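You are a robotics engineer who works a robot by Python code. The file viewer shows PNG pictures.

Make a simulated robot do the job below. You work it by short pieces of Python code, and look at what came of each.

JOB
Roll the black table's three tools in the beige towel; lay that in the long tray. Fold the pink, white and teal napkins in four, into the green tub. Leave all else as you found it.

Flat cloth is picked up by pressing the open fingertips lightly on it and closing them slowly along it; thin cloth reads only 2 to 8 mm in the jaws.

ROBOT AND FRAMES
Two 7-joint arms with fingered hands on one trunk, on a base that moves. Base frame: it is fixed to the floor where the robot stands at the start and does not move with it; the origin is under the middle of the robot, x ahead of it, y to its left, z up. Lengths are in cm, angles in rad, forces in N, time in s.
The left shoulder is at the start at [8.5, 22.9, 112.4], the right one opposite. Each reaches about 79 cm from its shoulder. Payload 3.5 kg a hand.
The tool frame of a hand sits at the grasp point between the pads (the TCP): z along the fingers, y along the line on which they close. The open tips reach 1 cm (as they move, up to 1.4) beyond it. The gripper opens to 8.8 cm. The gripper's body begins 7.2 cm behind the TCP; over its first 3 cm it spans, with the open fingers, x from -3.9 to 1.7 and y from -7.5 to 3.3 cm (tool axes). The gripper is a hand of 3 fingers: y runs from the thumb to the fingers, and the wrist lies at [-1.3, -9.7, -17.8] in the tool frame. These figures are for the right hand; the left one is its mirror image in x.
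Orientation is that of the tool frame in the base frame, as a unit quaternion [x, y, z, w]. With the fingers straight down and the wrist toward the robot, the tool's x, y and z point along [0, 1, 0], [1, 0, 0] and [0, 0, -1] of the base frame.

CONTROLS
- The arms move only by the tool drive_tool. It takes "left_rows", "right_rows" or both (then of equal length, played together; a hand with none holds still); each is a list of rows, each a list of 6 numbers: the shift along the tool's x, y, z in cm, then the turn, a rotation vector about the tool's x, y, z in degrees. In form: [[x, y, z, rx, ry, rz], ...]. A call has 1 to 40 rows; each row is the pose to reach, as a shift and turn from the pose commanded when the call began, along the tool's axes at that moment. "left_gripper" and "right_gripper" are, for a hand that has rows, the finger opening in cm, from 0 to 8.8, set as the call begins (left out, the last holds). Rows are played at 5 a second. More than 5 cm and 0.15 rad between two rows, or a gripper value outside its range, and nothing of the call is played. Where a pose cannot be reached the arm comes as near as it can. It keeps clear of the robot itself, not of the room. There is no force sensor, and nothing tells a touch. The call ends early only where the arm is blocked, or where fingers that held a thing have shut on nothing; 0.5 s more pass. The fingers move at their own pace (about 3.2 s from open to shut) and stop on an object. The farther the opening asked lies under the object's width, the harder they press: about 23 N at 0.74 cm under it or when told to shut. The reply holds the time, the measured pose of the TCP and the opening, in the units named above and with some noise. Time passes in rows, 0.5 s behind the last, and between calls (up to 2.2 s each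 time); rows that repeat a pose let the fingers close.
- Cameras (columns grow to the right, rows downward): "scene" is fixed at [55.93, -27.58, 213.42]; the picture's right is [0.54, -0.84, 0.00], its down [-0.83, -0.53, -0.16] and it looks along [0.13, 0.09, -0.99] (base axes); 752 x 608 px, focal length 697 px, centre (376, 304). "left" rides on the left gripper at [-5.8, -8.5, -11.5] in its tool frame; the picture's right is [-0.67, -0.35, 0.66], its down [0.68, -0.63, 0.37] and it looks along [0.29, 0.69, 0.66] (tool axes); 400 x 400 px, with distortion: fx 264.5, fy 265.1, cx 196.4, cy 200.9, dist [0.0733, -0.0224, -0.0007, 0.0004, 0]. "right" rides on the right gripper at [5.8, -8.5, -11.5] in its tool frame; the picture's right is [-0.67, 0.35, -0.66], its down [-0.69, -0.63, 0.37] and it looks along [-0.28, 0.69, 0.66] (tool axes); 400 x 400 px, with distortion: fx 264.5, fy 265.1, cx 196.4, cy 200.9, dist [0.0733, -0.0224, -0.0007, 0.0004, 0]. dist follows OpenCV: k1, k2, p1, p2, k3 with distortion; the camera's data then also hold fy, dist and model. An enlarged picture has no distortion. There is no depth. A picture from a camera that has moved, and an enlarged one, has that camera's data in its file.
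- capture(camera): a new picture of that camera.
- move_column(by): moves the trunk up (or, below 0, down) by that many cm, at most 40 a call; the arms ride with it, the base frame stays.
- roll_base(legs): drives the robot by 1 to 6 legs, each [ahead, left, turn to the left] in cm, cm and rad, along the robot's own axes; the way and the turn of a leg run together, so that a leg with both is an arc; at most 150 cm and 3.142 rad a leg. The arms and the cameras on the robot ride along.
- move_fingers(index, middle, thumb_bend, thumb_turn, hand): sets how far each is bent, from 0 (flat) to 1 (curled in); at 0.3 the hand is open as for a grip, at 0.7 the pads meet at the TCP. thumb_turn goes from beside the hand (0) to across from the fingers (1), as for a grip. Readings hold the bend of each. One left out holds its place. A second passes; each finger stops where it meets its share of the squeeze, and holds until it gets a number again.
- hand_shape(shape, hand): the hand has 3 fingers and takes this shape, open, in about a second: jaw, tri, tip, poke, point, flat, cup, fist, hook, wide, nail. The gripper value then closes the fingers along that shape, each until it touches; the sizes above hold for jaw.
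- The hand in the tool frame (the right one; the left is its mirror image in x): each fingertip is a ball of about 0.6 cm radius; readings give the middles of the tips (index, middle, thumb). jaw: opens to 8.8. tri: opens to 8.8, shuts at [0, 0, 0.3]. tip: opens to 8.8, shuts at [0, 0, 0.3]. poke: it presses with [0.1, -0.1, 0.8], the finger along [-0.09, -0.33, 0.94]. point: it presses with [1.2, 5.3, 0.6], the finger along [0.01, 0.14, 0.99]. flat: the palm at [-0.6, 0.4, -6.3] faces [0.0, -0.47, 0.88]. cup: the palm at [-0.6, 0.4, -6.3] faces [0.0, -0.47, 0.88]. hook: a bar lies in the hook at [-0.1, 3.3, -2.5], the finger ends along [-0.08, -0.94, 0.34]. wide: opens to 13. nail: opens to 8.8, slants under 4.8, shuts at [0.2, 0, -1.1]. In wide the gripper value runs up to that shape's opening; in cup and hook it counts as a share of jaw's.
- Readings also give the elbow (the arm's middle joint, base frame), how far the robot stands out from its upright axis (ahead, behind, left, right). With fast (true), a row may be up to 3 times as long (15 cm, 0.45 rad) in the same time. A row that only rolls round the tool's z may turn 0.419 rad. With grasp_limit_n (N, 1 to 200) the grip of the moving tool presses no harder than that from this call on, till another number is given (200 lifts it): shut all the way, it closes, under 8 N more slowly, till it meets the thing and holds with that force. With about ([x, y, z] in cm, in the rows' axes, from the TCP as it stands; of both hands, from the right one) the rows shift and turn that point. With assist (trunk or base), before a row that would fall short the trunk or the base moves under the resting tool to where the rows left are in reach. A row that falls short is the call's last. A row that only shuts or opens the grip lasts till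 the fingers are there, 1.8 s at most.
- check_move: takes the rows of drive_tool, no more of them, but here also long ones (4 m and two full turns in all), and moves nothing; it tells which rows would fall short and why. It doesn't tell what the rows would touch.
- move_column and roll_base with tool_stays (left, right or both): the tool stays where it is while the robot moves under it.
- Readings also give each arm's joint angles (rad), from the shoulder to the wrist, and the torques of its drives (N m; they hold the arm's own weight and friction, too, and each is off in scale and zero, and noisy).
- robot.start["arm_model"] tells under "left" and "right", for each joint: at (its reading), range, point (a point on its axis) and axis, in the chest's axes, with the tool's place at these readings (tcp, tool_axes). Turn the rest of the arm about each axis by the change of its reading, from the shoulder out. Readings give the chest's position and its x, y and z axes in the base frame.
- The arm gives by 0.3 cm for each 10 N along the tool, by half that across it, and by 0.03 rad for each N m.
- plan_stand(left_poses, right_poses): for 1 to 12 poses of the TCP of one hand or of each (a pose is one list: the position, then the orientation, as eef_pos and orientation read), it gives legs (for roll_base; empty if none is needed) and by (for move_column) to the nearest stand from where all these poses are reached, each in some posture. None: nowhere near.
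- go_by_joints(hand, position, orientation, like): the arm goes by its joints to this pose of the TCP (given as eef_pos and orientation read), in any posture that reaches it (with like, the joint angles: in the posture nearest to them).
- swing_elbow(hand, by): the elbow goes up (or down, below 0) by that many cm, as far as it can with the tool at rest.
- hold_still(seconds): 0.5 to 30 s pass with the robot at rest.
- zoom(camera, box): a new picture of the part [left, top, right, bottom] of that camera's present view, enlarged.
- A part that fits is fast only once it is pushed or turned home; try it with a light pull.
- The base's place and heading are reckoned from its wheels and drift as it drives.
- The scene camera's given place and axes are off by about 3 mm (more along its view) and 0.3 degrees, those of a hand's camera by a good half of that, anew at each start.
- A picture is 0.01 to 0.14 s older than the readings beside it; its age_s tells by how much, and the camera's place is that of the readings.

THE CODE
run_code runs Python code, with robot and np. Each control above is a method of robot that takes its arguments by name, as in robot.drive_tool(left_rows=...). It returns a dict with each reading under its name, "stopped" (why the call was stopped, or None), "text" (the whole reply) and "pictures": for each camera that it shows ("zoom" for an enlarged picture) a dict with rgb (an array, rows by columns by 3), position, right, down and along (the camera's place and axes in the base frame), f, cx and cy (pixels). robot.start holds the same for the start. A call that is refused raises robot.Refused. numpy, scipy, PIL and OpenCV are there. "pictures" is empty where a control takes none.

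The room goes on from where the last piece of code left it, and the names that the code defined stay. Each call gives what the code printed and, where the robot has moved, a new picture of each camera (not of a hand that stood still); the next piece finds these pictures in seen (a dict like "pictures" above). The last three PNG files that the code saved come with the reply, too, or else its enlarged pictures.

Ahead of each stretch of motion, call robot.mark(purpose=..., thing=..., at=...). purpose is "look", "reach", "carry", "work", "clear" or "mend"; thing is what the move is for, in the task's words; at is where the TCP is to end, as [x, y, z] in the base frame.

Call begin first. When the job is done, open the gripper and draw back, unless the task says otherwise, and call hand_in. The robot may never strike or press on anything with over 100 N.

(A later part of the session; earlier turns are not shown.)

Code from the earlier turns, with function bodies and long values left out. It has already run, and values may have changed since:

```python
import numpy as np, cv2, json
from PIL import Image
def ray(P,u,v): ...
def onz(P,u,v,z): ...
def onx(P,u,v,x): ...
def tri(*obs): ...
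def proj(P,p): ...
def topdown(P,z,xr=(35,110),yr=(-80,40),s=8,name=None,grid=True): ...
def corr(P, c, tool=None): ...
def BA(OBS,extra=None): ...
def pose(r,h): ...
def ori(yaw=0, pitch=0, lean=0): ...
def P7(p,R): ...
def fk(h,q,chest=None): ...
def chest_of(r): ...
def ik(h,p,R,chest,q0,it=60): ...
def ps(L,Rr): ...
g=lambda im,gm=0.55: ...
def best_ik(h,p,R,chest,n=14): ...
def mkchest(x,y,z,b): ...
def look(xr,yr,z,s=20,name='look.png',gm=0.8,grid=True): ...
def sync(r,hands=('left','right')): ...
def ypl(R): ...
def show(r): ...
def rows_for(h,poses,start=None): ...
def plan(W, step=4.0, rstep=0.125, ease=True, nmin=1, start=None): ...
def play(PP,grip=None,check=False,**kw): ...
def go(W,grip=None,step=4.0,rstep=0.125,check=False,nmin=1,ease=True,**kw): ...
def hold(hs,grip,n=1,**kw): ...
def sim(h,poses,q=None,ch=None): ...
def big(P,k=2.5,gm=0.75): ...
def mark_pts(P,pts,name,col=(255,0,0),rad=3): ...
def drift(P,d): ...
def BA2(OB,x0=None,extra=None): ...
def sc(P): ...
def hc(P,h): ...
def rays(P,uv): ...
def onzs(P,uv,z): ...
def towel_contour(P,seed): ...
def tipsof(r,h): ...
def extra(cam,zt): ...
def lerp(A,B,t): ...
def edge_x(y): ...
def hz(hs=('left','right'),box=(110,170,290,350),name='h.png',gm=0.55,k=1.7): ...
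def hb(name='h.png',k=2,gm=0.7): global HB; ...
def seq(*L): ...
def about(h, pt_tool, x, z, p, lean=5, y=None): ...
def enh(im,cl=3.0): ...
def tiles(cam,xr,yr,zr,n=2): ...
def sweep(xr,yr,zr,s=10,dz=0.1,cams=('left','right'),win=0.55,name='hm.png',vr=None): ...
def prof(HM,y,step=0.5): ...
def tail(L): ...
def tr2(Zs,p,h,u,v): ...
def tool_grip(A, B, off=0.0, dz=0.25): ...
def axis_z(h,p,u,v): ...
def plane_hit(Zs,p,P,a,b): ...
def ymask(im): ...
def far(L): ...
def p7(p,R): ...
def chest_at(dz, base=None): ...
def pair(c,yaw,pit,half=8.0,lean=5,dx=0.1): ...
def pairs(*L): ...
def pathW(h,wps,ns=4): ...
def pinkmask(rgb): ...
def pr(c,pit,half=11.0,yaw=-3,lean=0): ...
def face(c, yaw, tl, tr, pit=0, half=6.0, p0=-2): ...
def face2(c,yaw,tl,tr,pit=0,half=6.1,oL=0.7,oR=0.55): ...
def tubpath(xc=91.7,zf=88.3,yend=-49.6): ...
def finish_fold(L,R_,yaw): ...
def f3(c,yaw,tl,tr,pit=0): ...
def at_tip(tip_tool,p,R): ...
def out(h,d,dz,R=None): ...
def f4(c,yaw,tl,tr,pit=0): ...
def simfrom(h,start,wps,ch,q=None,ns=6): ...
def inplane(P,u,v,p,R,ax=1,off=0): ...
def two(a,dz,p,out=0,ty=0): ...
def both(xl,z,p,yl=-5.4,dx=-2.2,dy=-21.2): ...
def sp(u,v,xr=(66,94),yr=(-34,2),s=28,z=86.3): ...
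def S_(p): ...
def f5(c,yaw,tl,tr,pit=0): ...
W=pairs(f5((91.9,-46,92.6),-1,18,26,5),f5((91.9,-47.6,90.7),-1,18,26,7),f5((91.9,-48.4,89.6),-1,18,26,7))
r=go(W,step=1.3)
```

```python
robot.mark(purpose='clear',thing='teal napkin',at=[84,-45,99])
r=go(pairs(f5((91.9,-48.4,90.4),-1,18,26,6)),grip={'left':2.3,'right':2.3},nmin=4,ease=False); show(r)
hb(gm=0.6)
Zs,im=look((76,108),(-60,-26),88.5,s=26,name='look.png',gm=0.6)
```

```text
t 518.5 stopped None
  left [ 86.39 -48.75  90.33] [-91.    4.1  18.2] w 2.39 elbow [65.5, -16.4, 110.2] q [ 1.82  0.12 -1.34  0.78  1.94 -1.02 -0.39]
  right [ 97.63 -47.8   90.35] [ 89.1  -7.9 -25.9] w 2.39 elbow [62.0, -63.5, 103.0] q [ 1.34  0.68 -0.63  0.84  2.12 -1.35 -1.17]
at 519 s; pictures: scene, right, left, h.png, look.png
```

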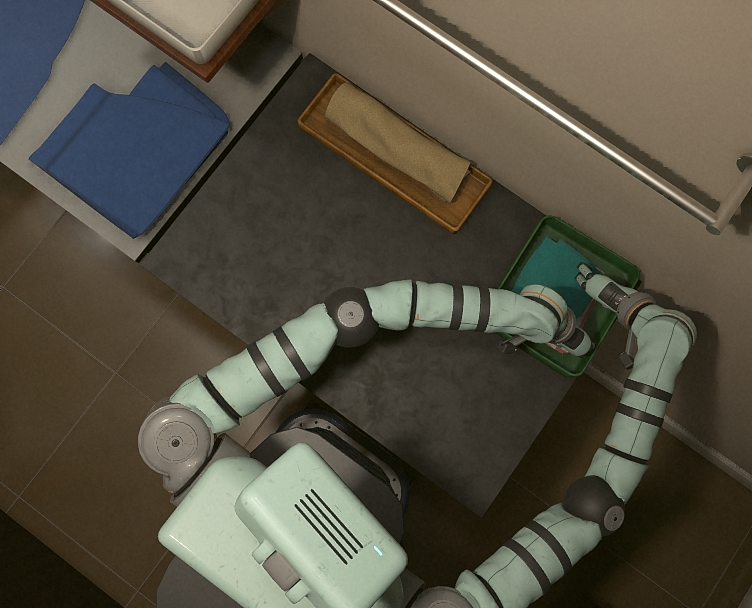

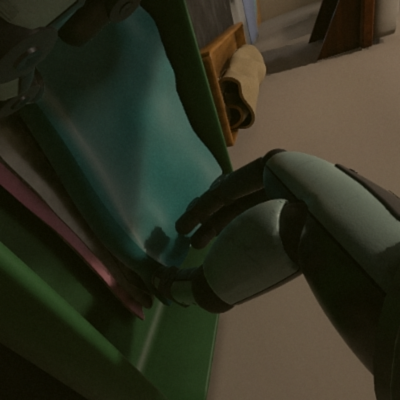

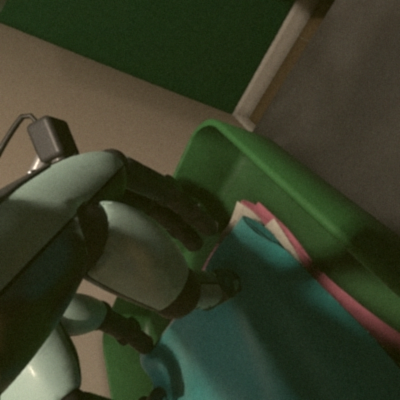

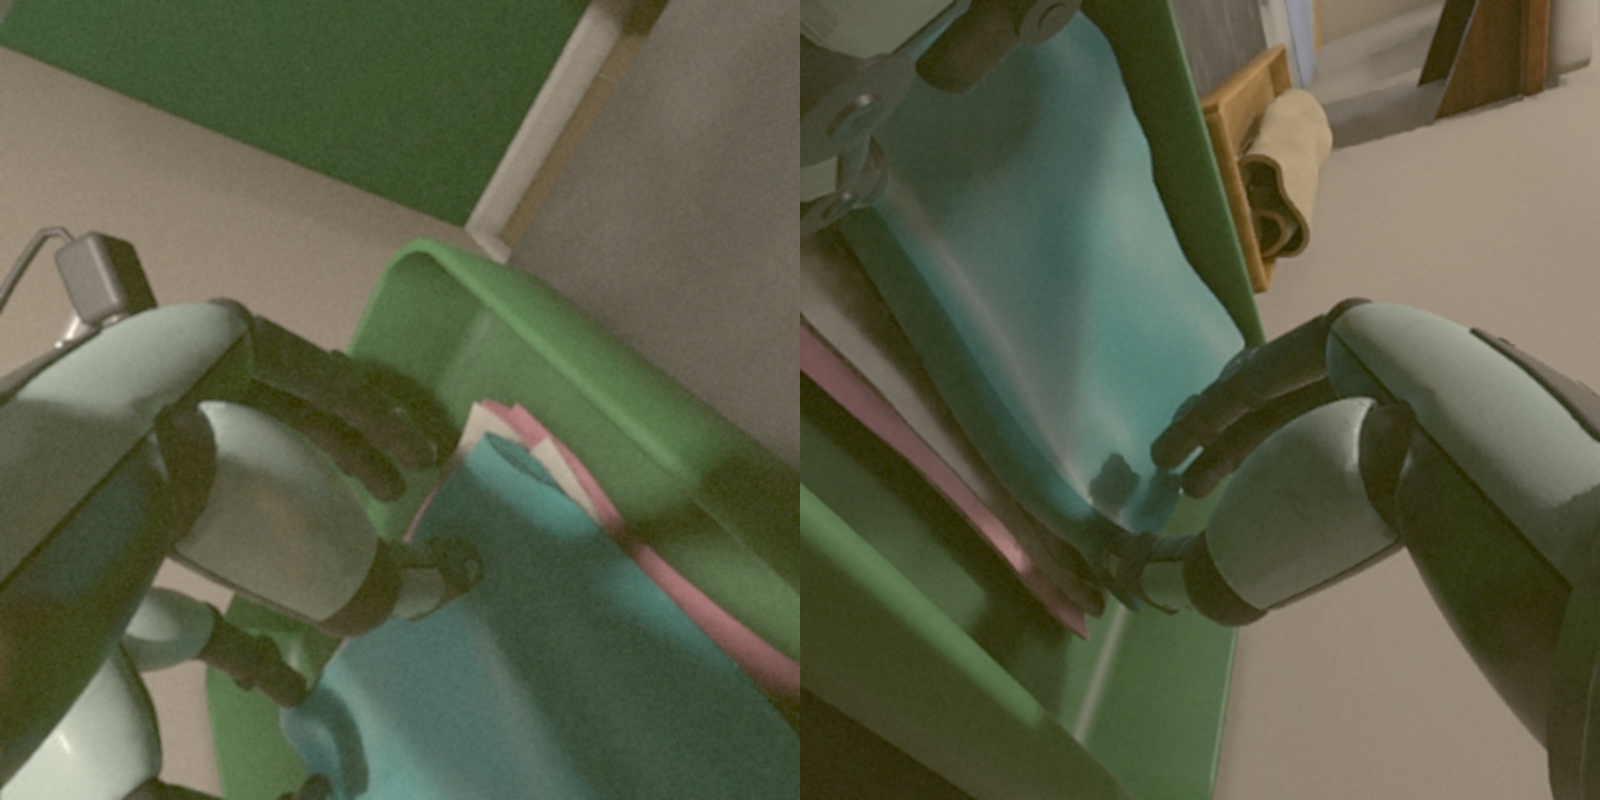

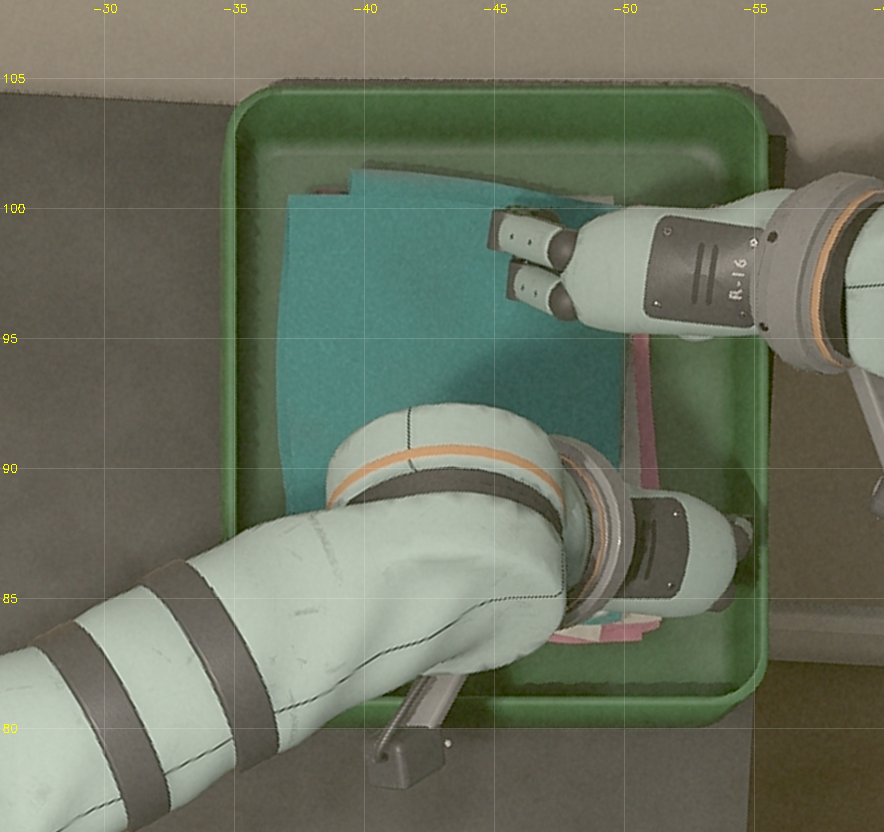

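```python
robot.mark(purpose='clear',thing='teal napkin',at=[72,-26,100])
W1=pairs(f5((91.9,-48.3,92.2),-1,18,26,5),f5((91.5,-48,96),-1,18,26,3))
r=go(W1,step=2.0,ease=False)
W={'left':[((82,-42,99.5),ori(-84,-3,14)),((72,-27,100),ori(-55,-12,6))],
   'right':[((93.5,-51,100),ori(78,-5,-20)),((76,-56,101),ori(35,-12,-6))]}
for h in W: sim(h,pathW(h,W[h]))
r=go(W,grip={'left':8,'right':8},step=3.2); show(r)
hb(gm=0.6)
Zs,im=look((78,107),(-58,-32),88.5,s=36,name='look.png',gm=0.6)
```

```text
left q [ 1.94  1.16 -1.49  2.31  1.29 -0.93  1.22] margin 0.21 err 0.03 elbow [ 61.  12. 121.] wrist [ 64. -17. 115.] reach 29.1
right q [ 1.01  1.67 -0.61  2.16  1.74 -0.93  0.48] margin 0.35 err 0.02 elbow [ 42. -81. 114.] wrist [ 65. -63. 116.] reach 32.8
t 522.4 stopped None
  left [ 72.07 -26.97  99.97] [-55.  -11.8   5.8] w 8.05 elbow [60.9, 11.8, 120.4] q [ 1.92  1.17 -1.46  2.31  1.32 -0.96  1.21]
  right [ 75.96 -55.94 100.89] [ 35.1 -11.8  -6.1] w 8.05 elbow [42.0, -80.7, 115.1] q [ 1.06  1.69 -0.65  2.17  1.75 -0.91  0.49]
at 522 s; pictures: scene, right, left, h.png, look.png
```

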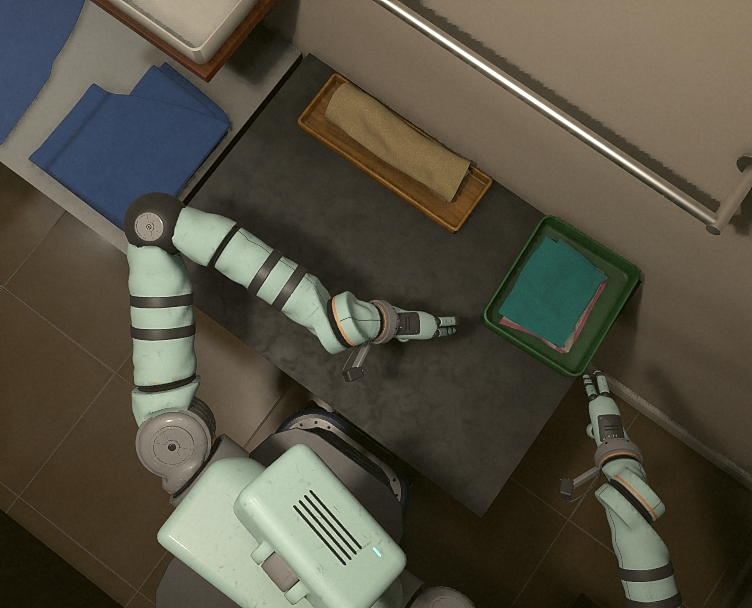

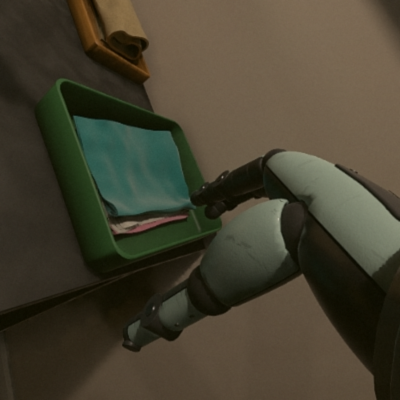

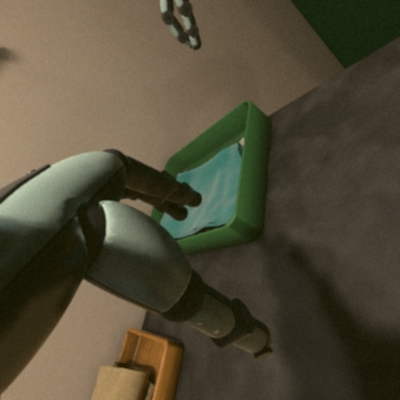

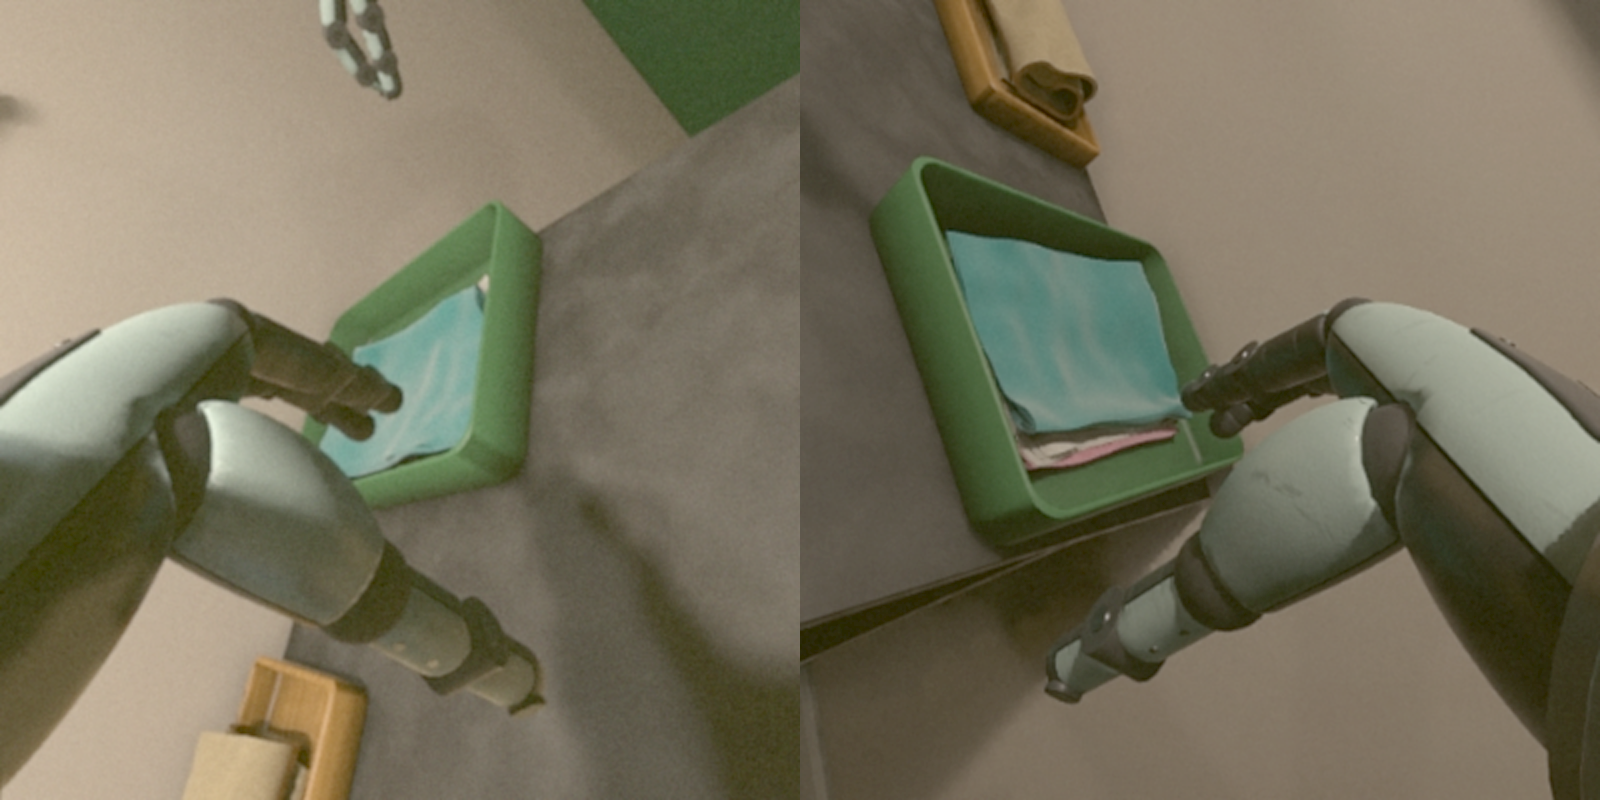

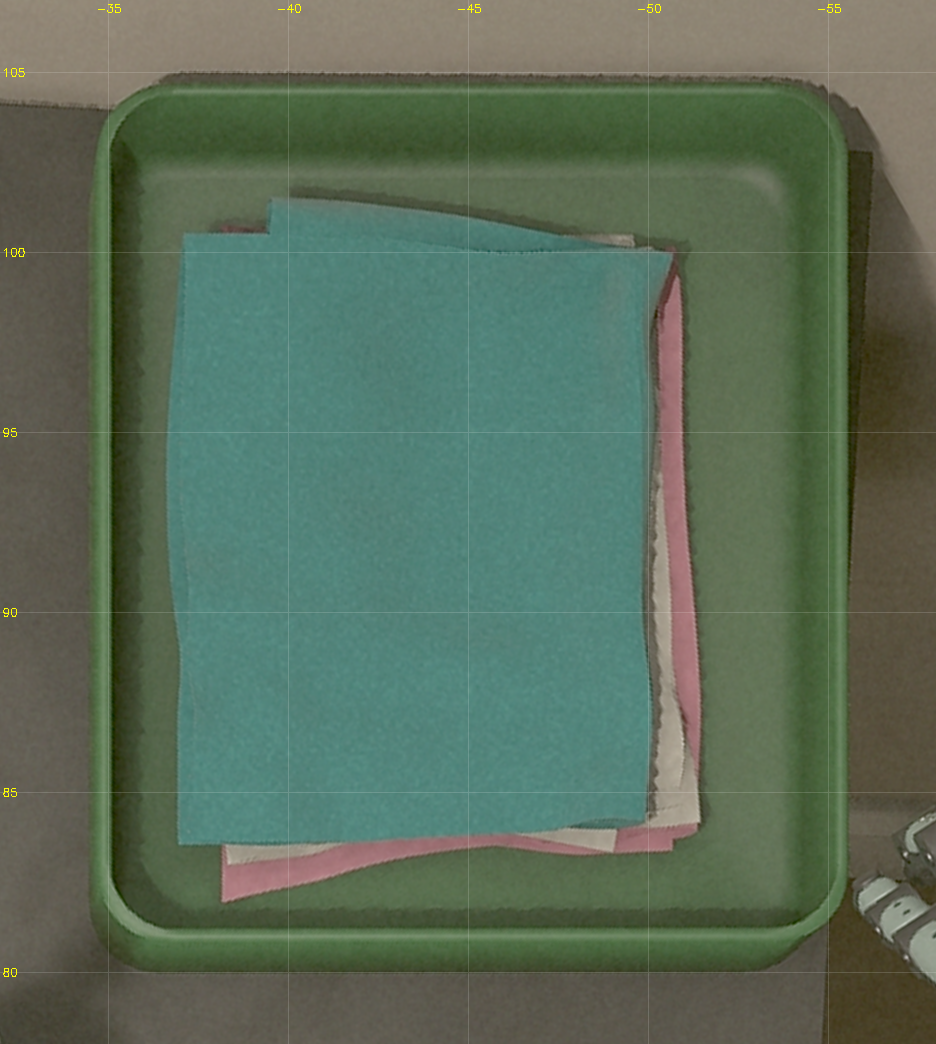

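```python
ims=[g(robot.zoom(camera=h,box=b)['pictures']['zoom']['rgb'],0.6) for h,b in (('left',[150,130,270,250]),('right',[60,100,210,250]))]
Image.fromarray(cv2.resize(np.hstack(ims),None,fx=2.0,fy=2.0,interpolation=cv2.INTER_CUBIC)).save('h.png')
now=robot.capture(camera='scene')['pictures']['scene']['rgb']; st=robot.start['pictures']['scene']['rgb']
Image.fromarray(np.hstack([g(st,0.7),g(now,0.7)])).save('cmp.png')
Zs,im=look((88,110),(-26,24),90,s=22,name='look.png',gm=0.7)
```

```text
at 522 s; pictures: h.png, cmp.png, look.png
```

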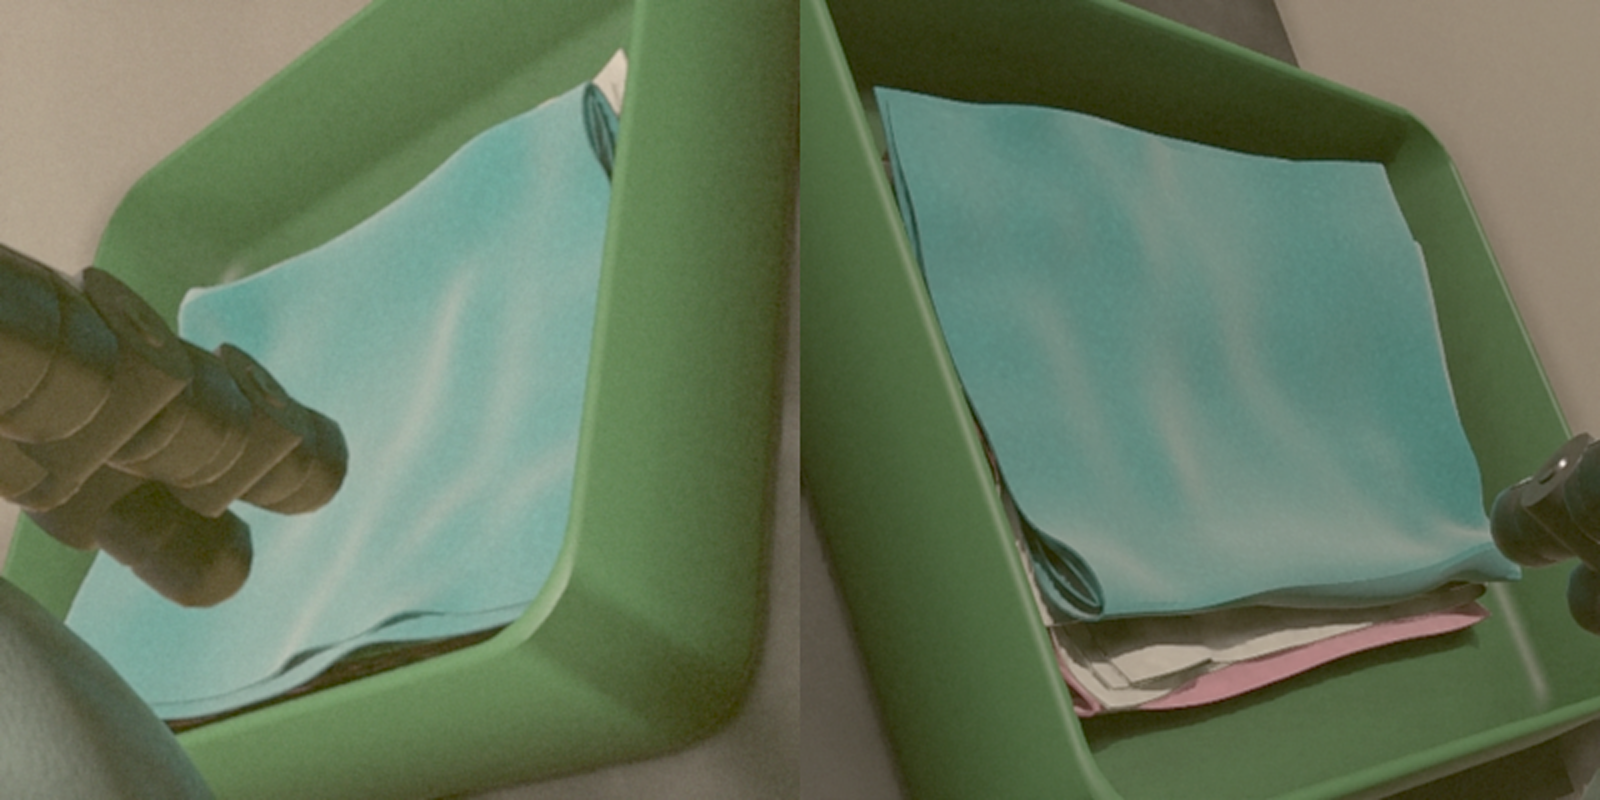

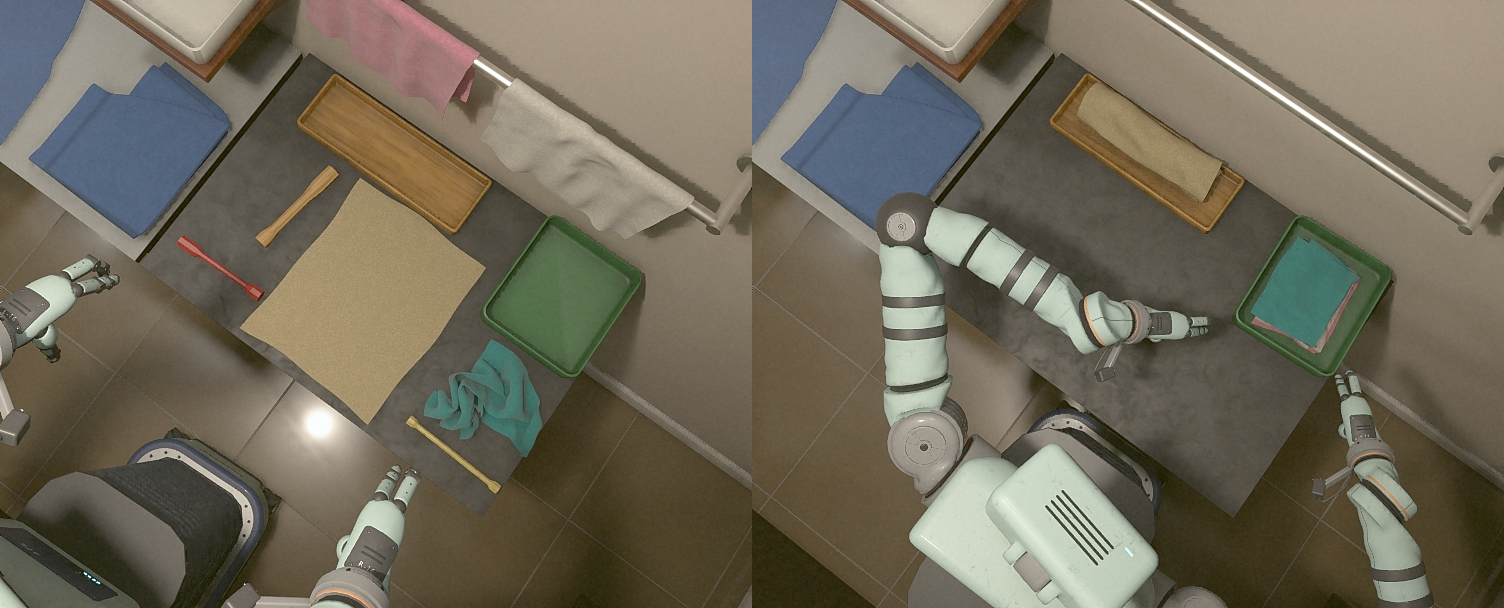

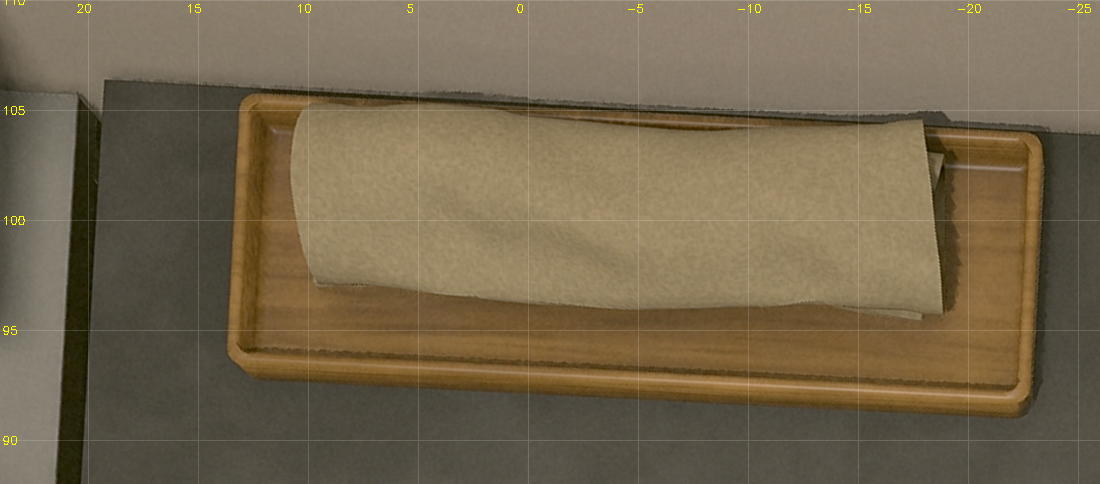

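Request:
hand_in()

```text
Handed in.
```

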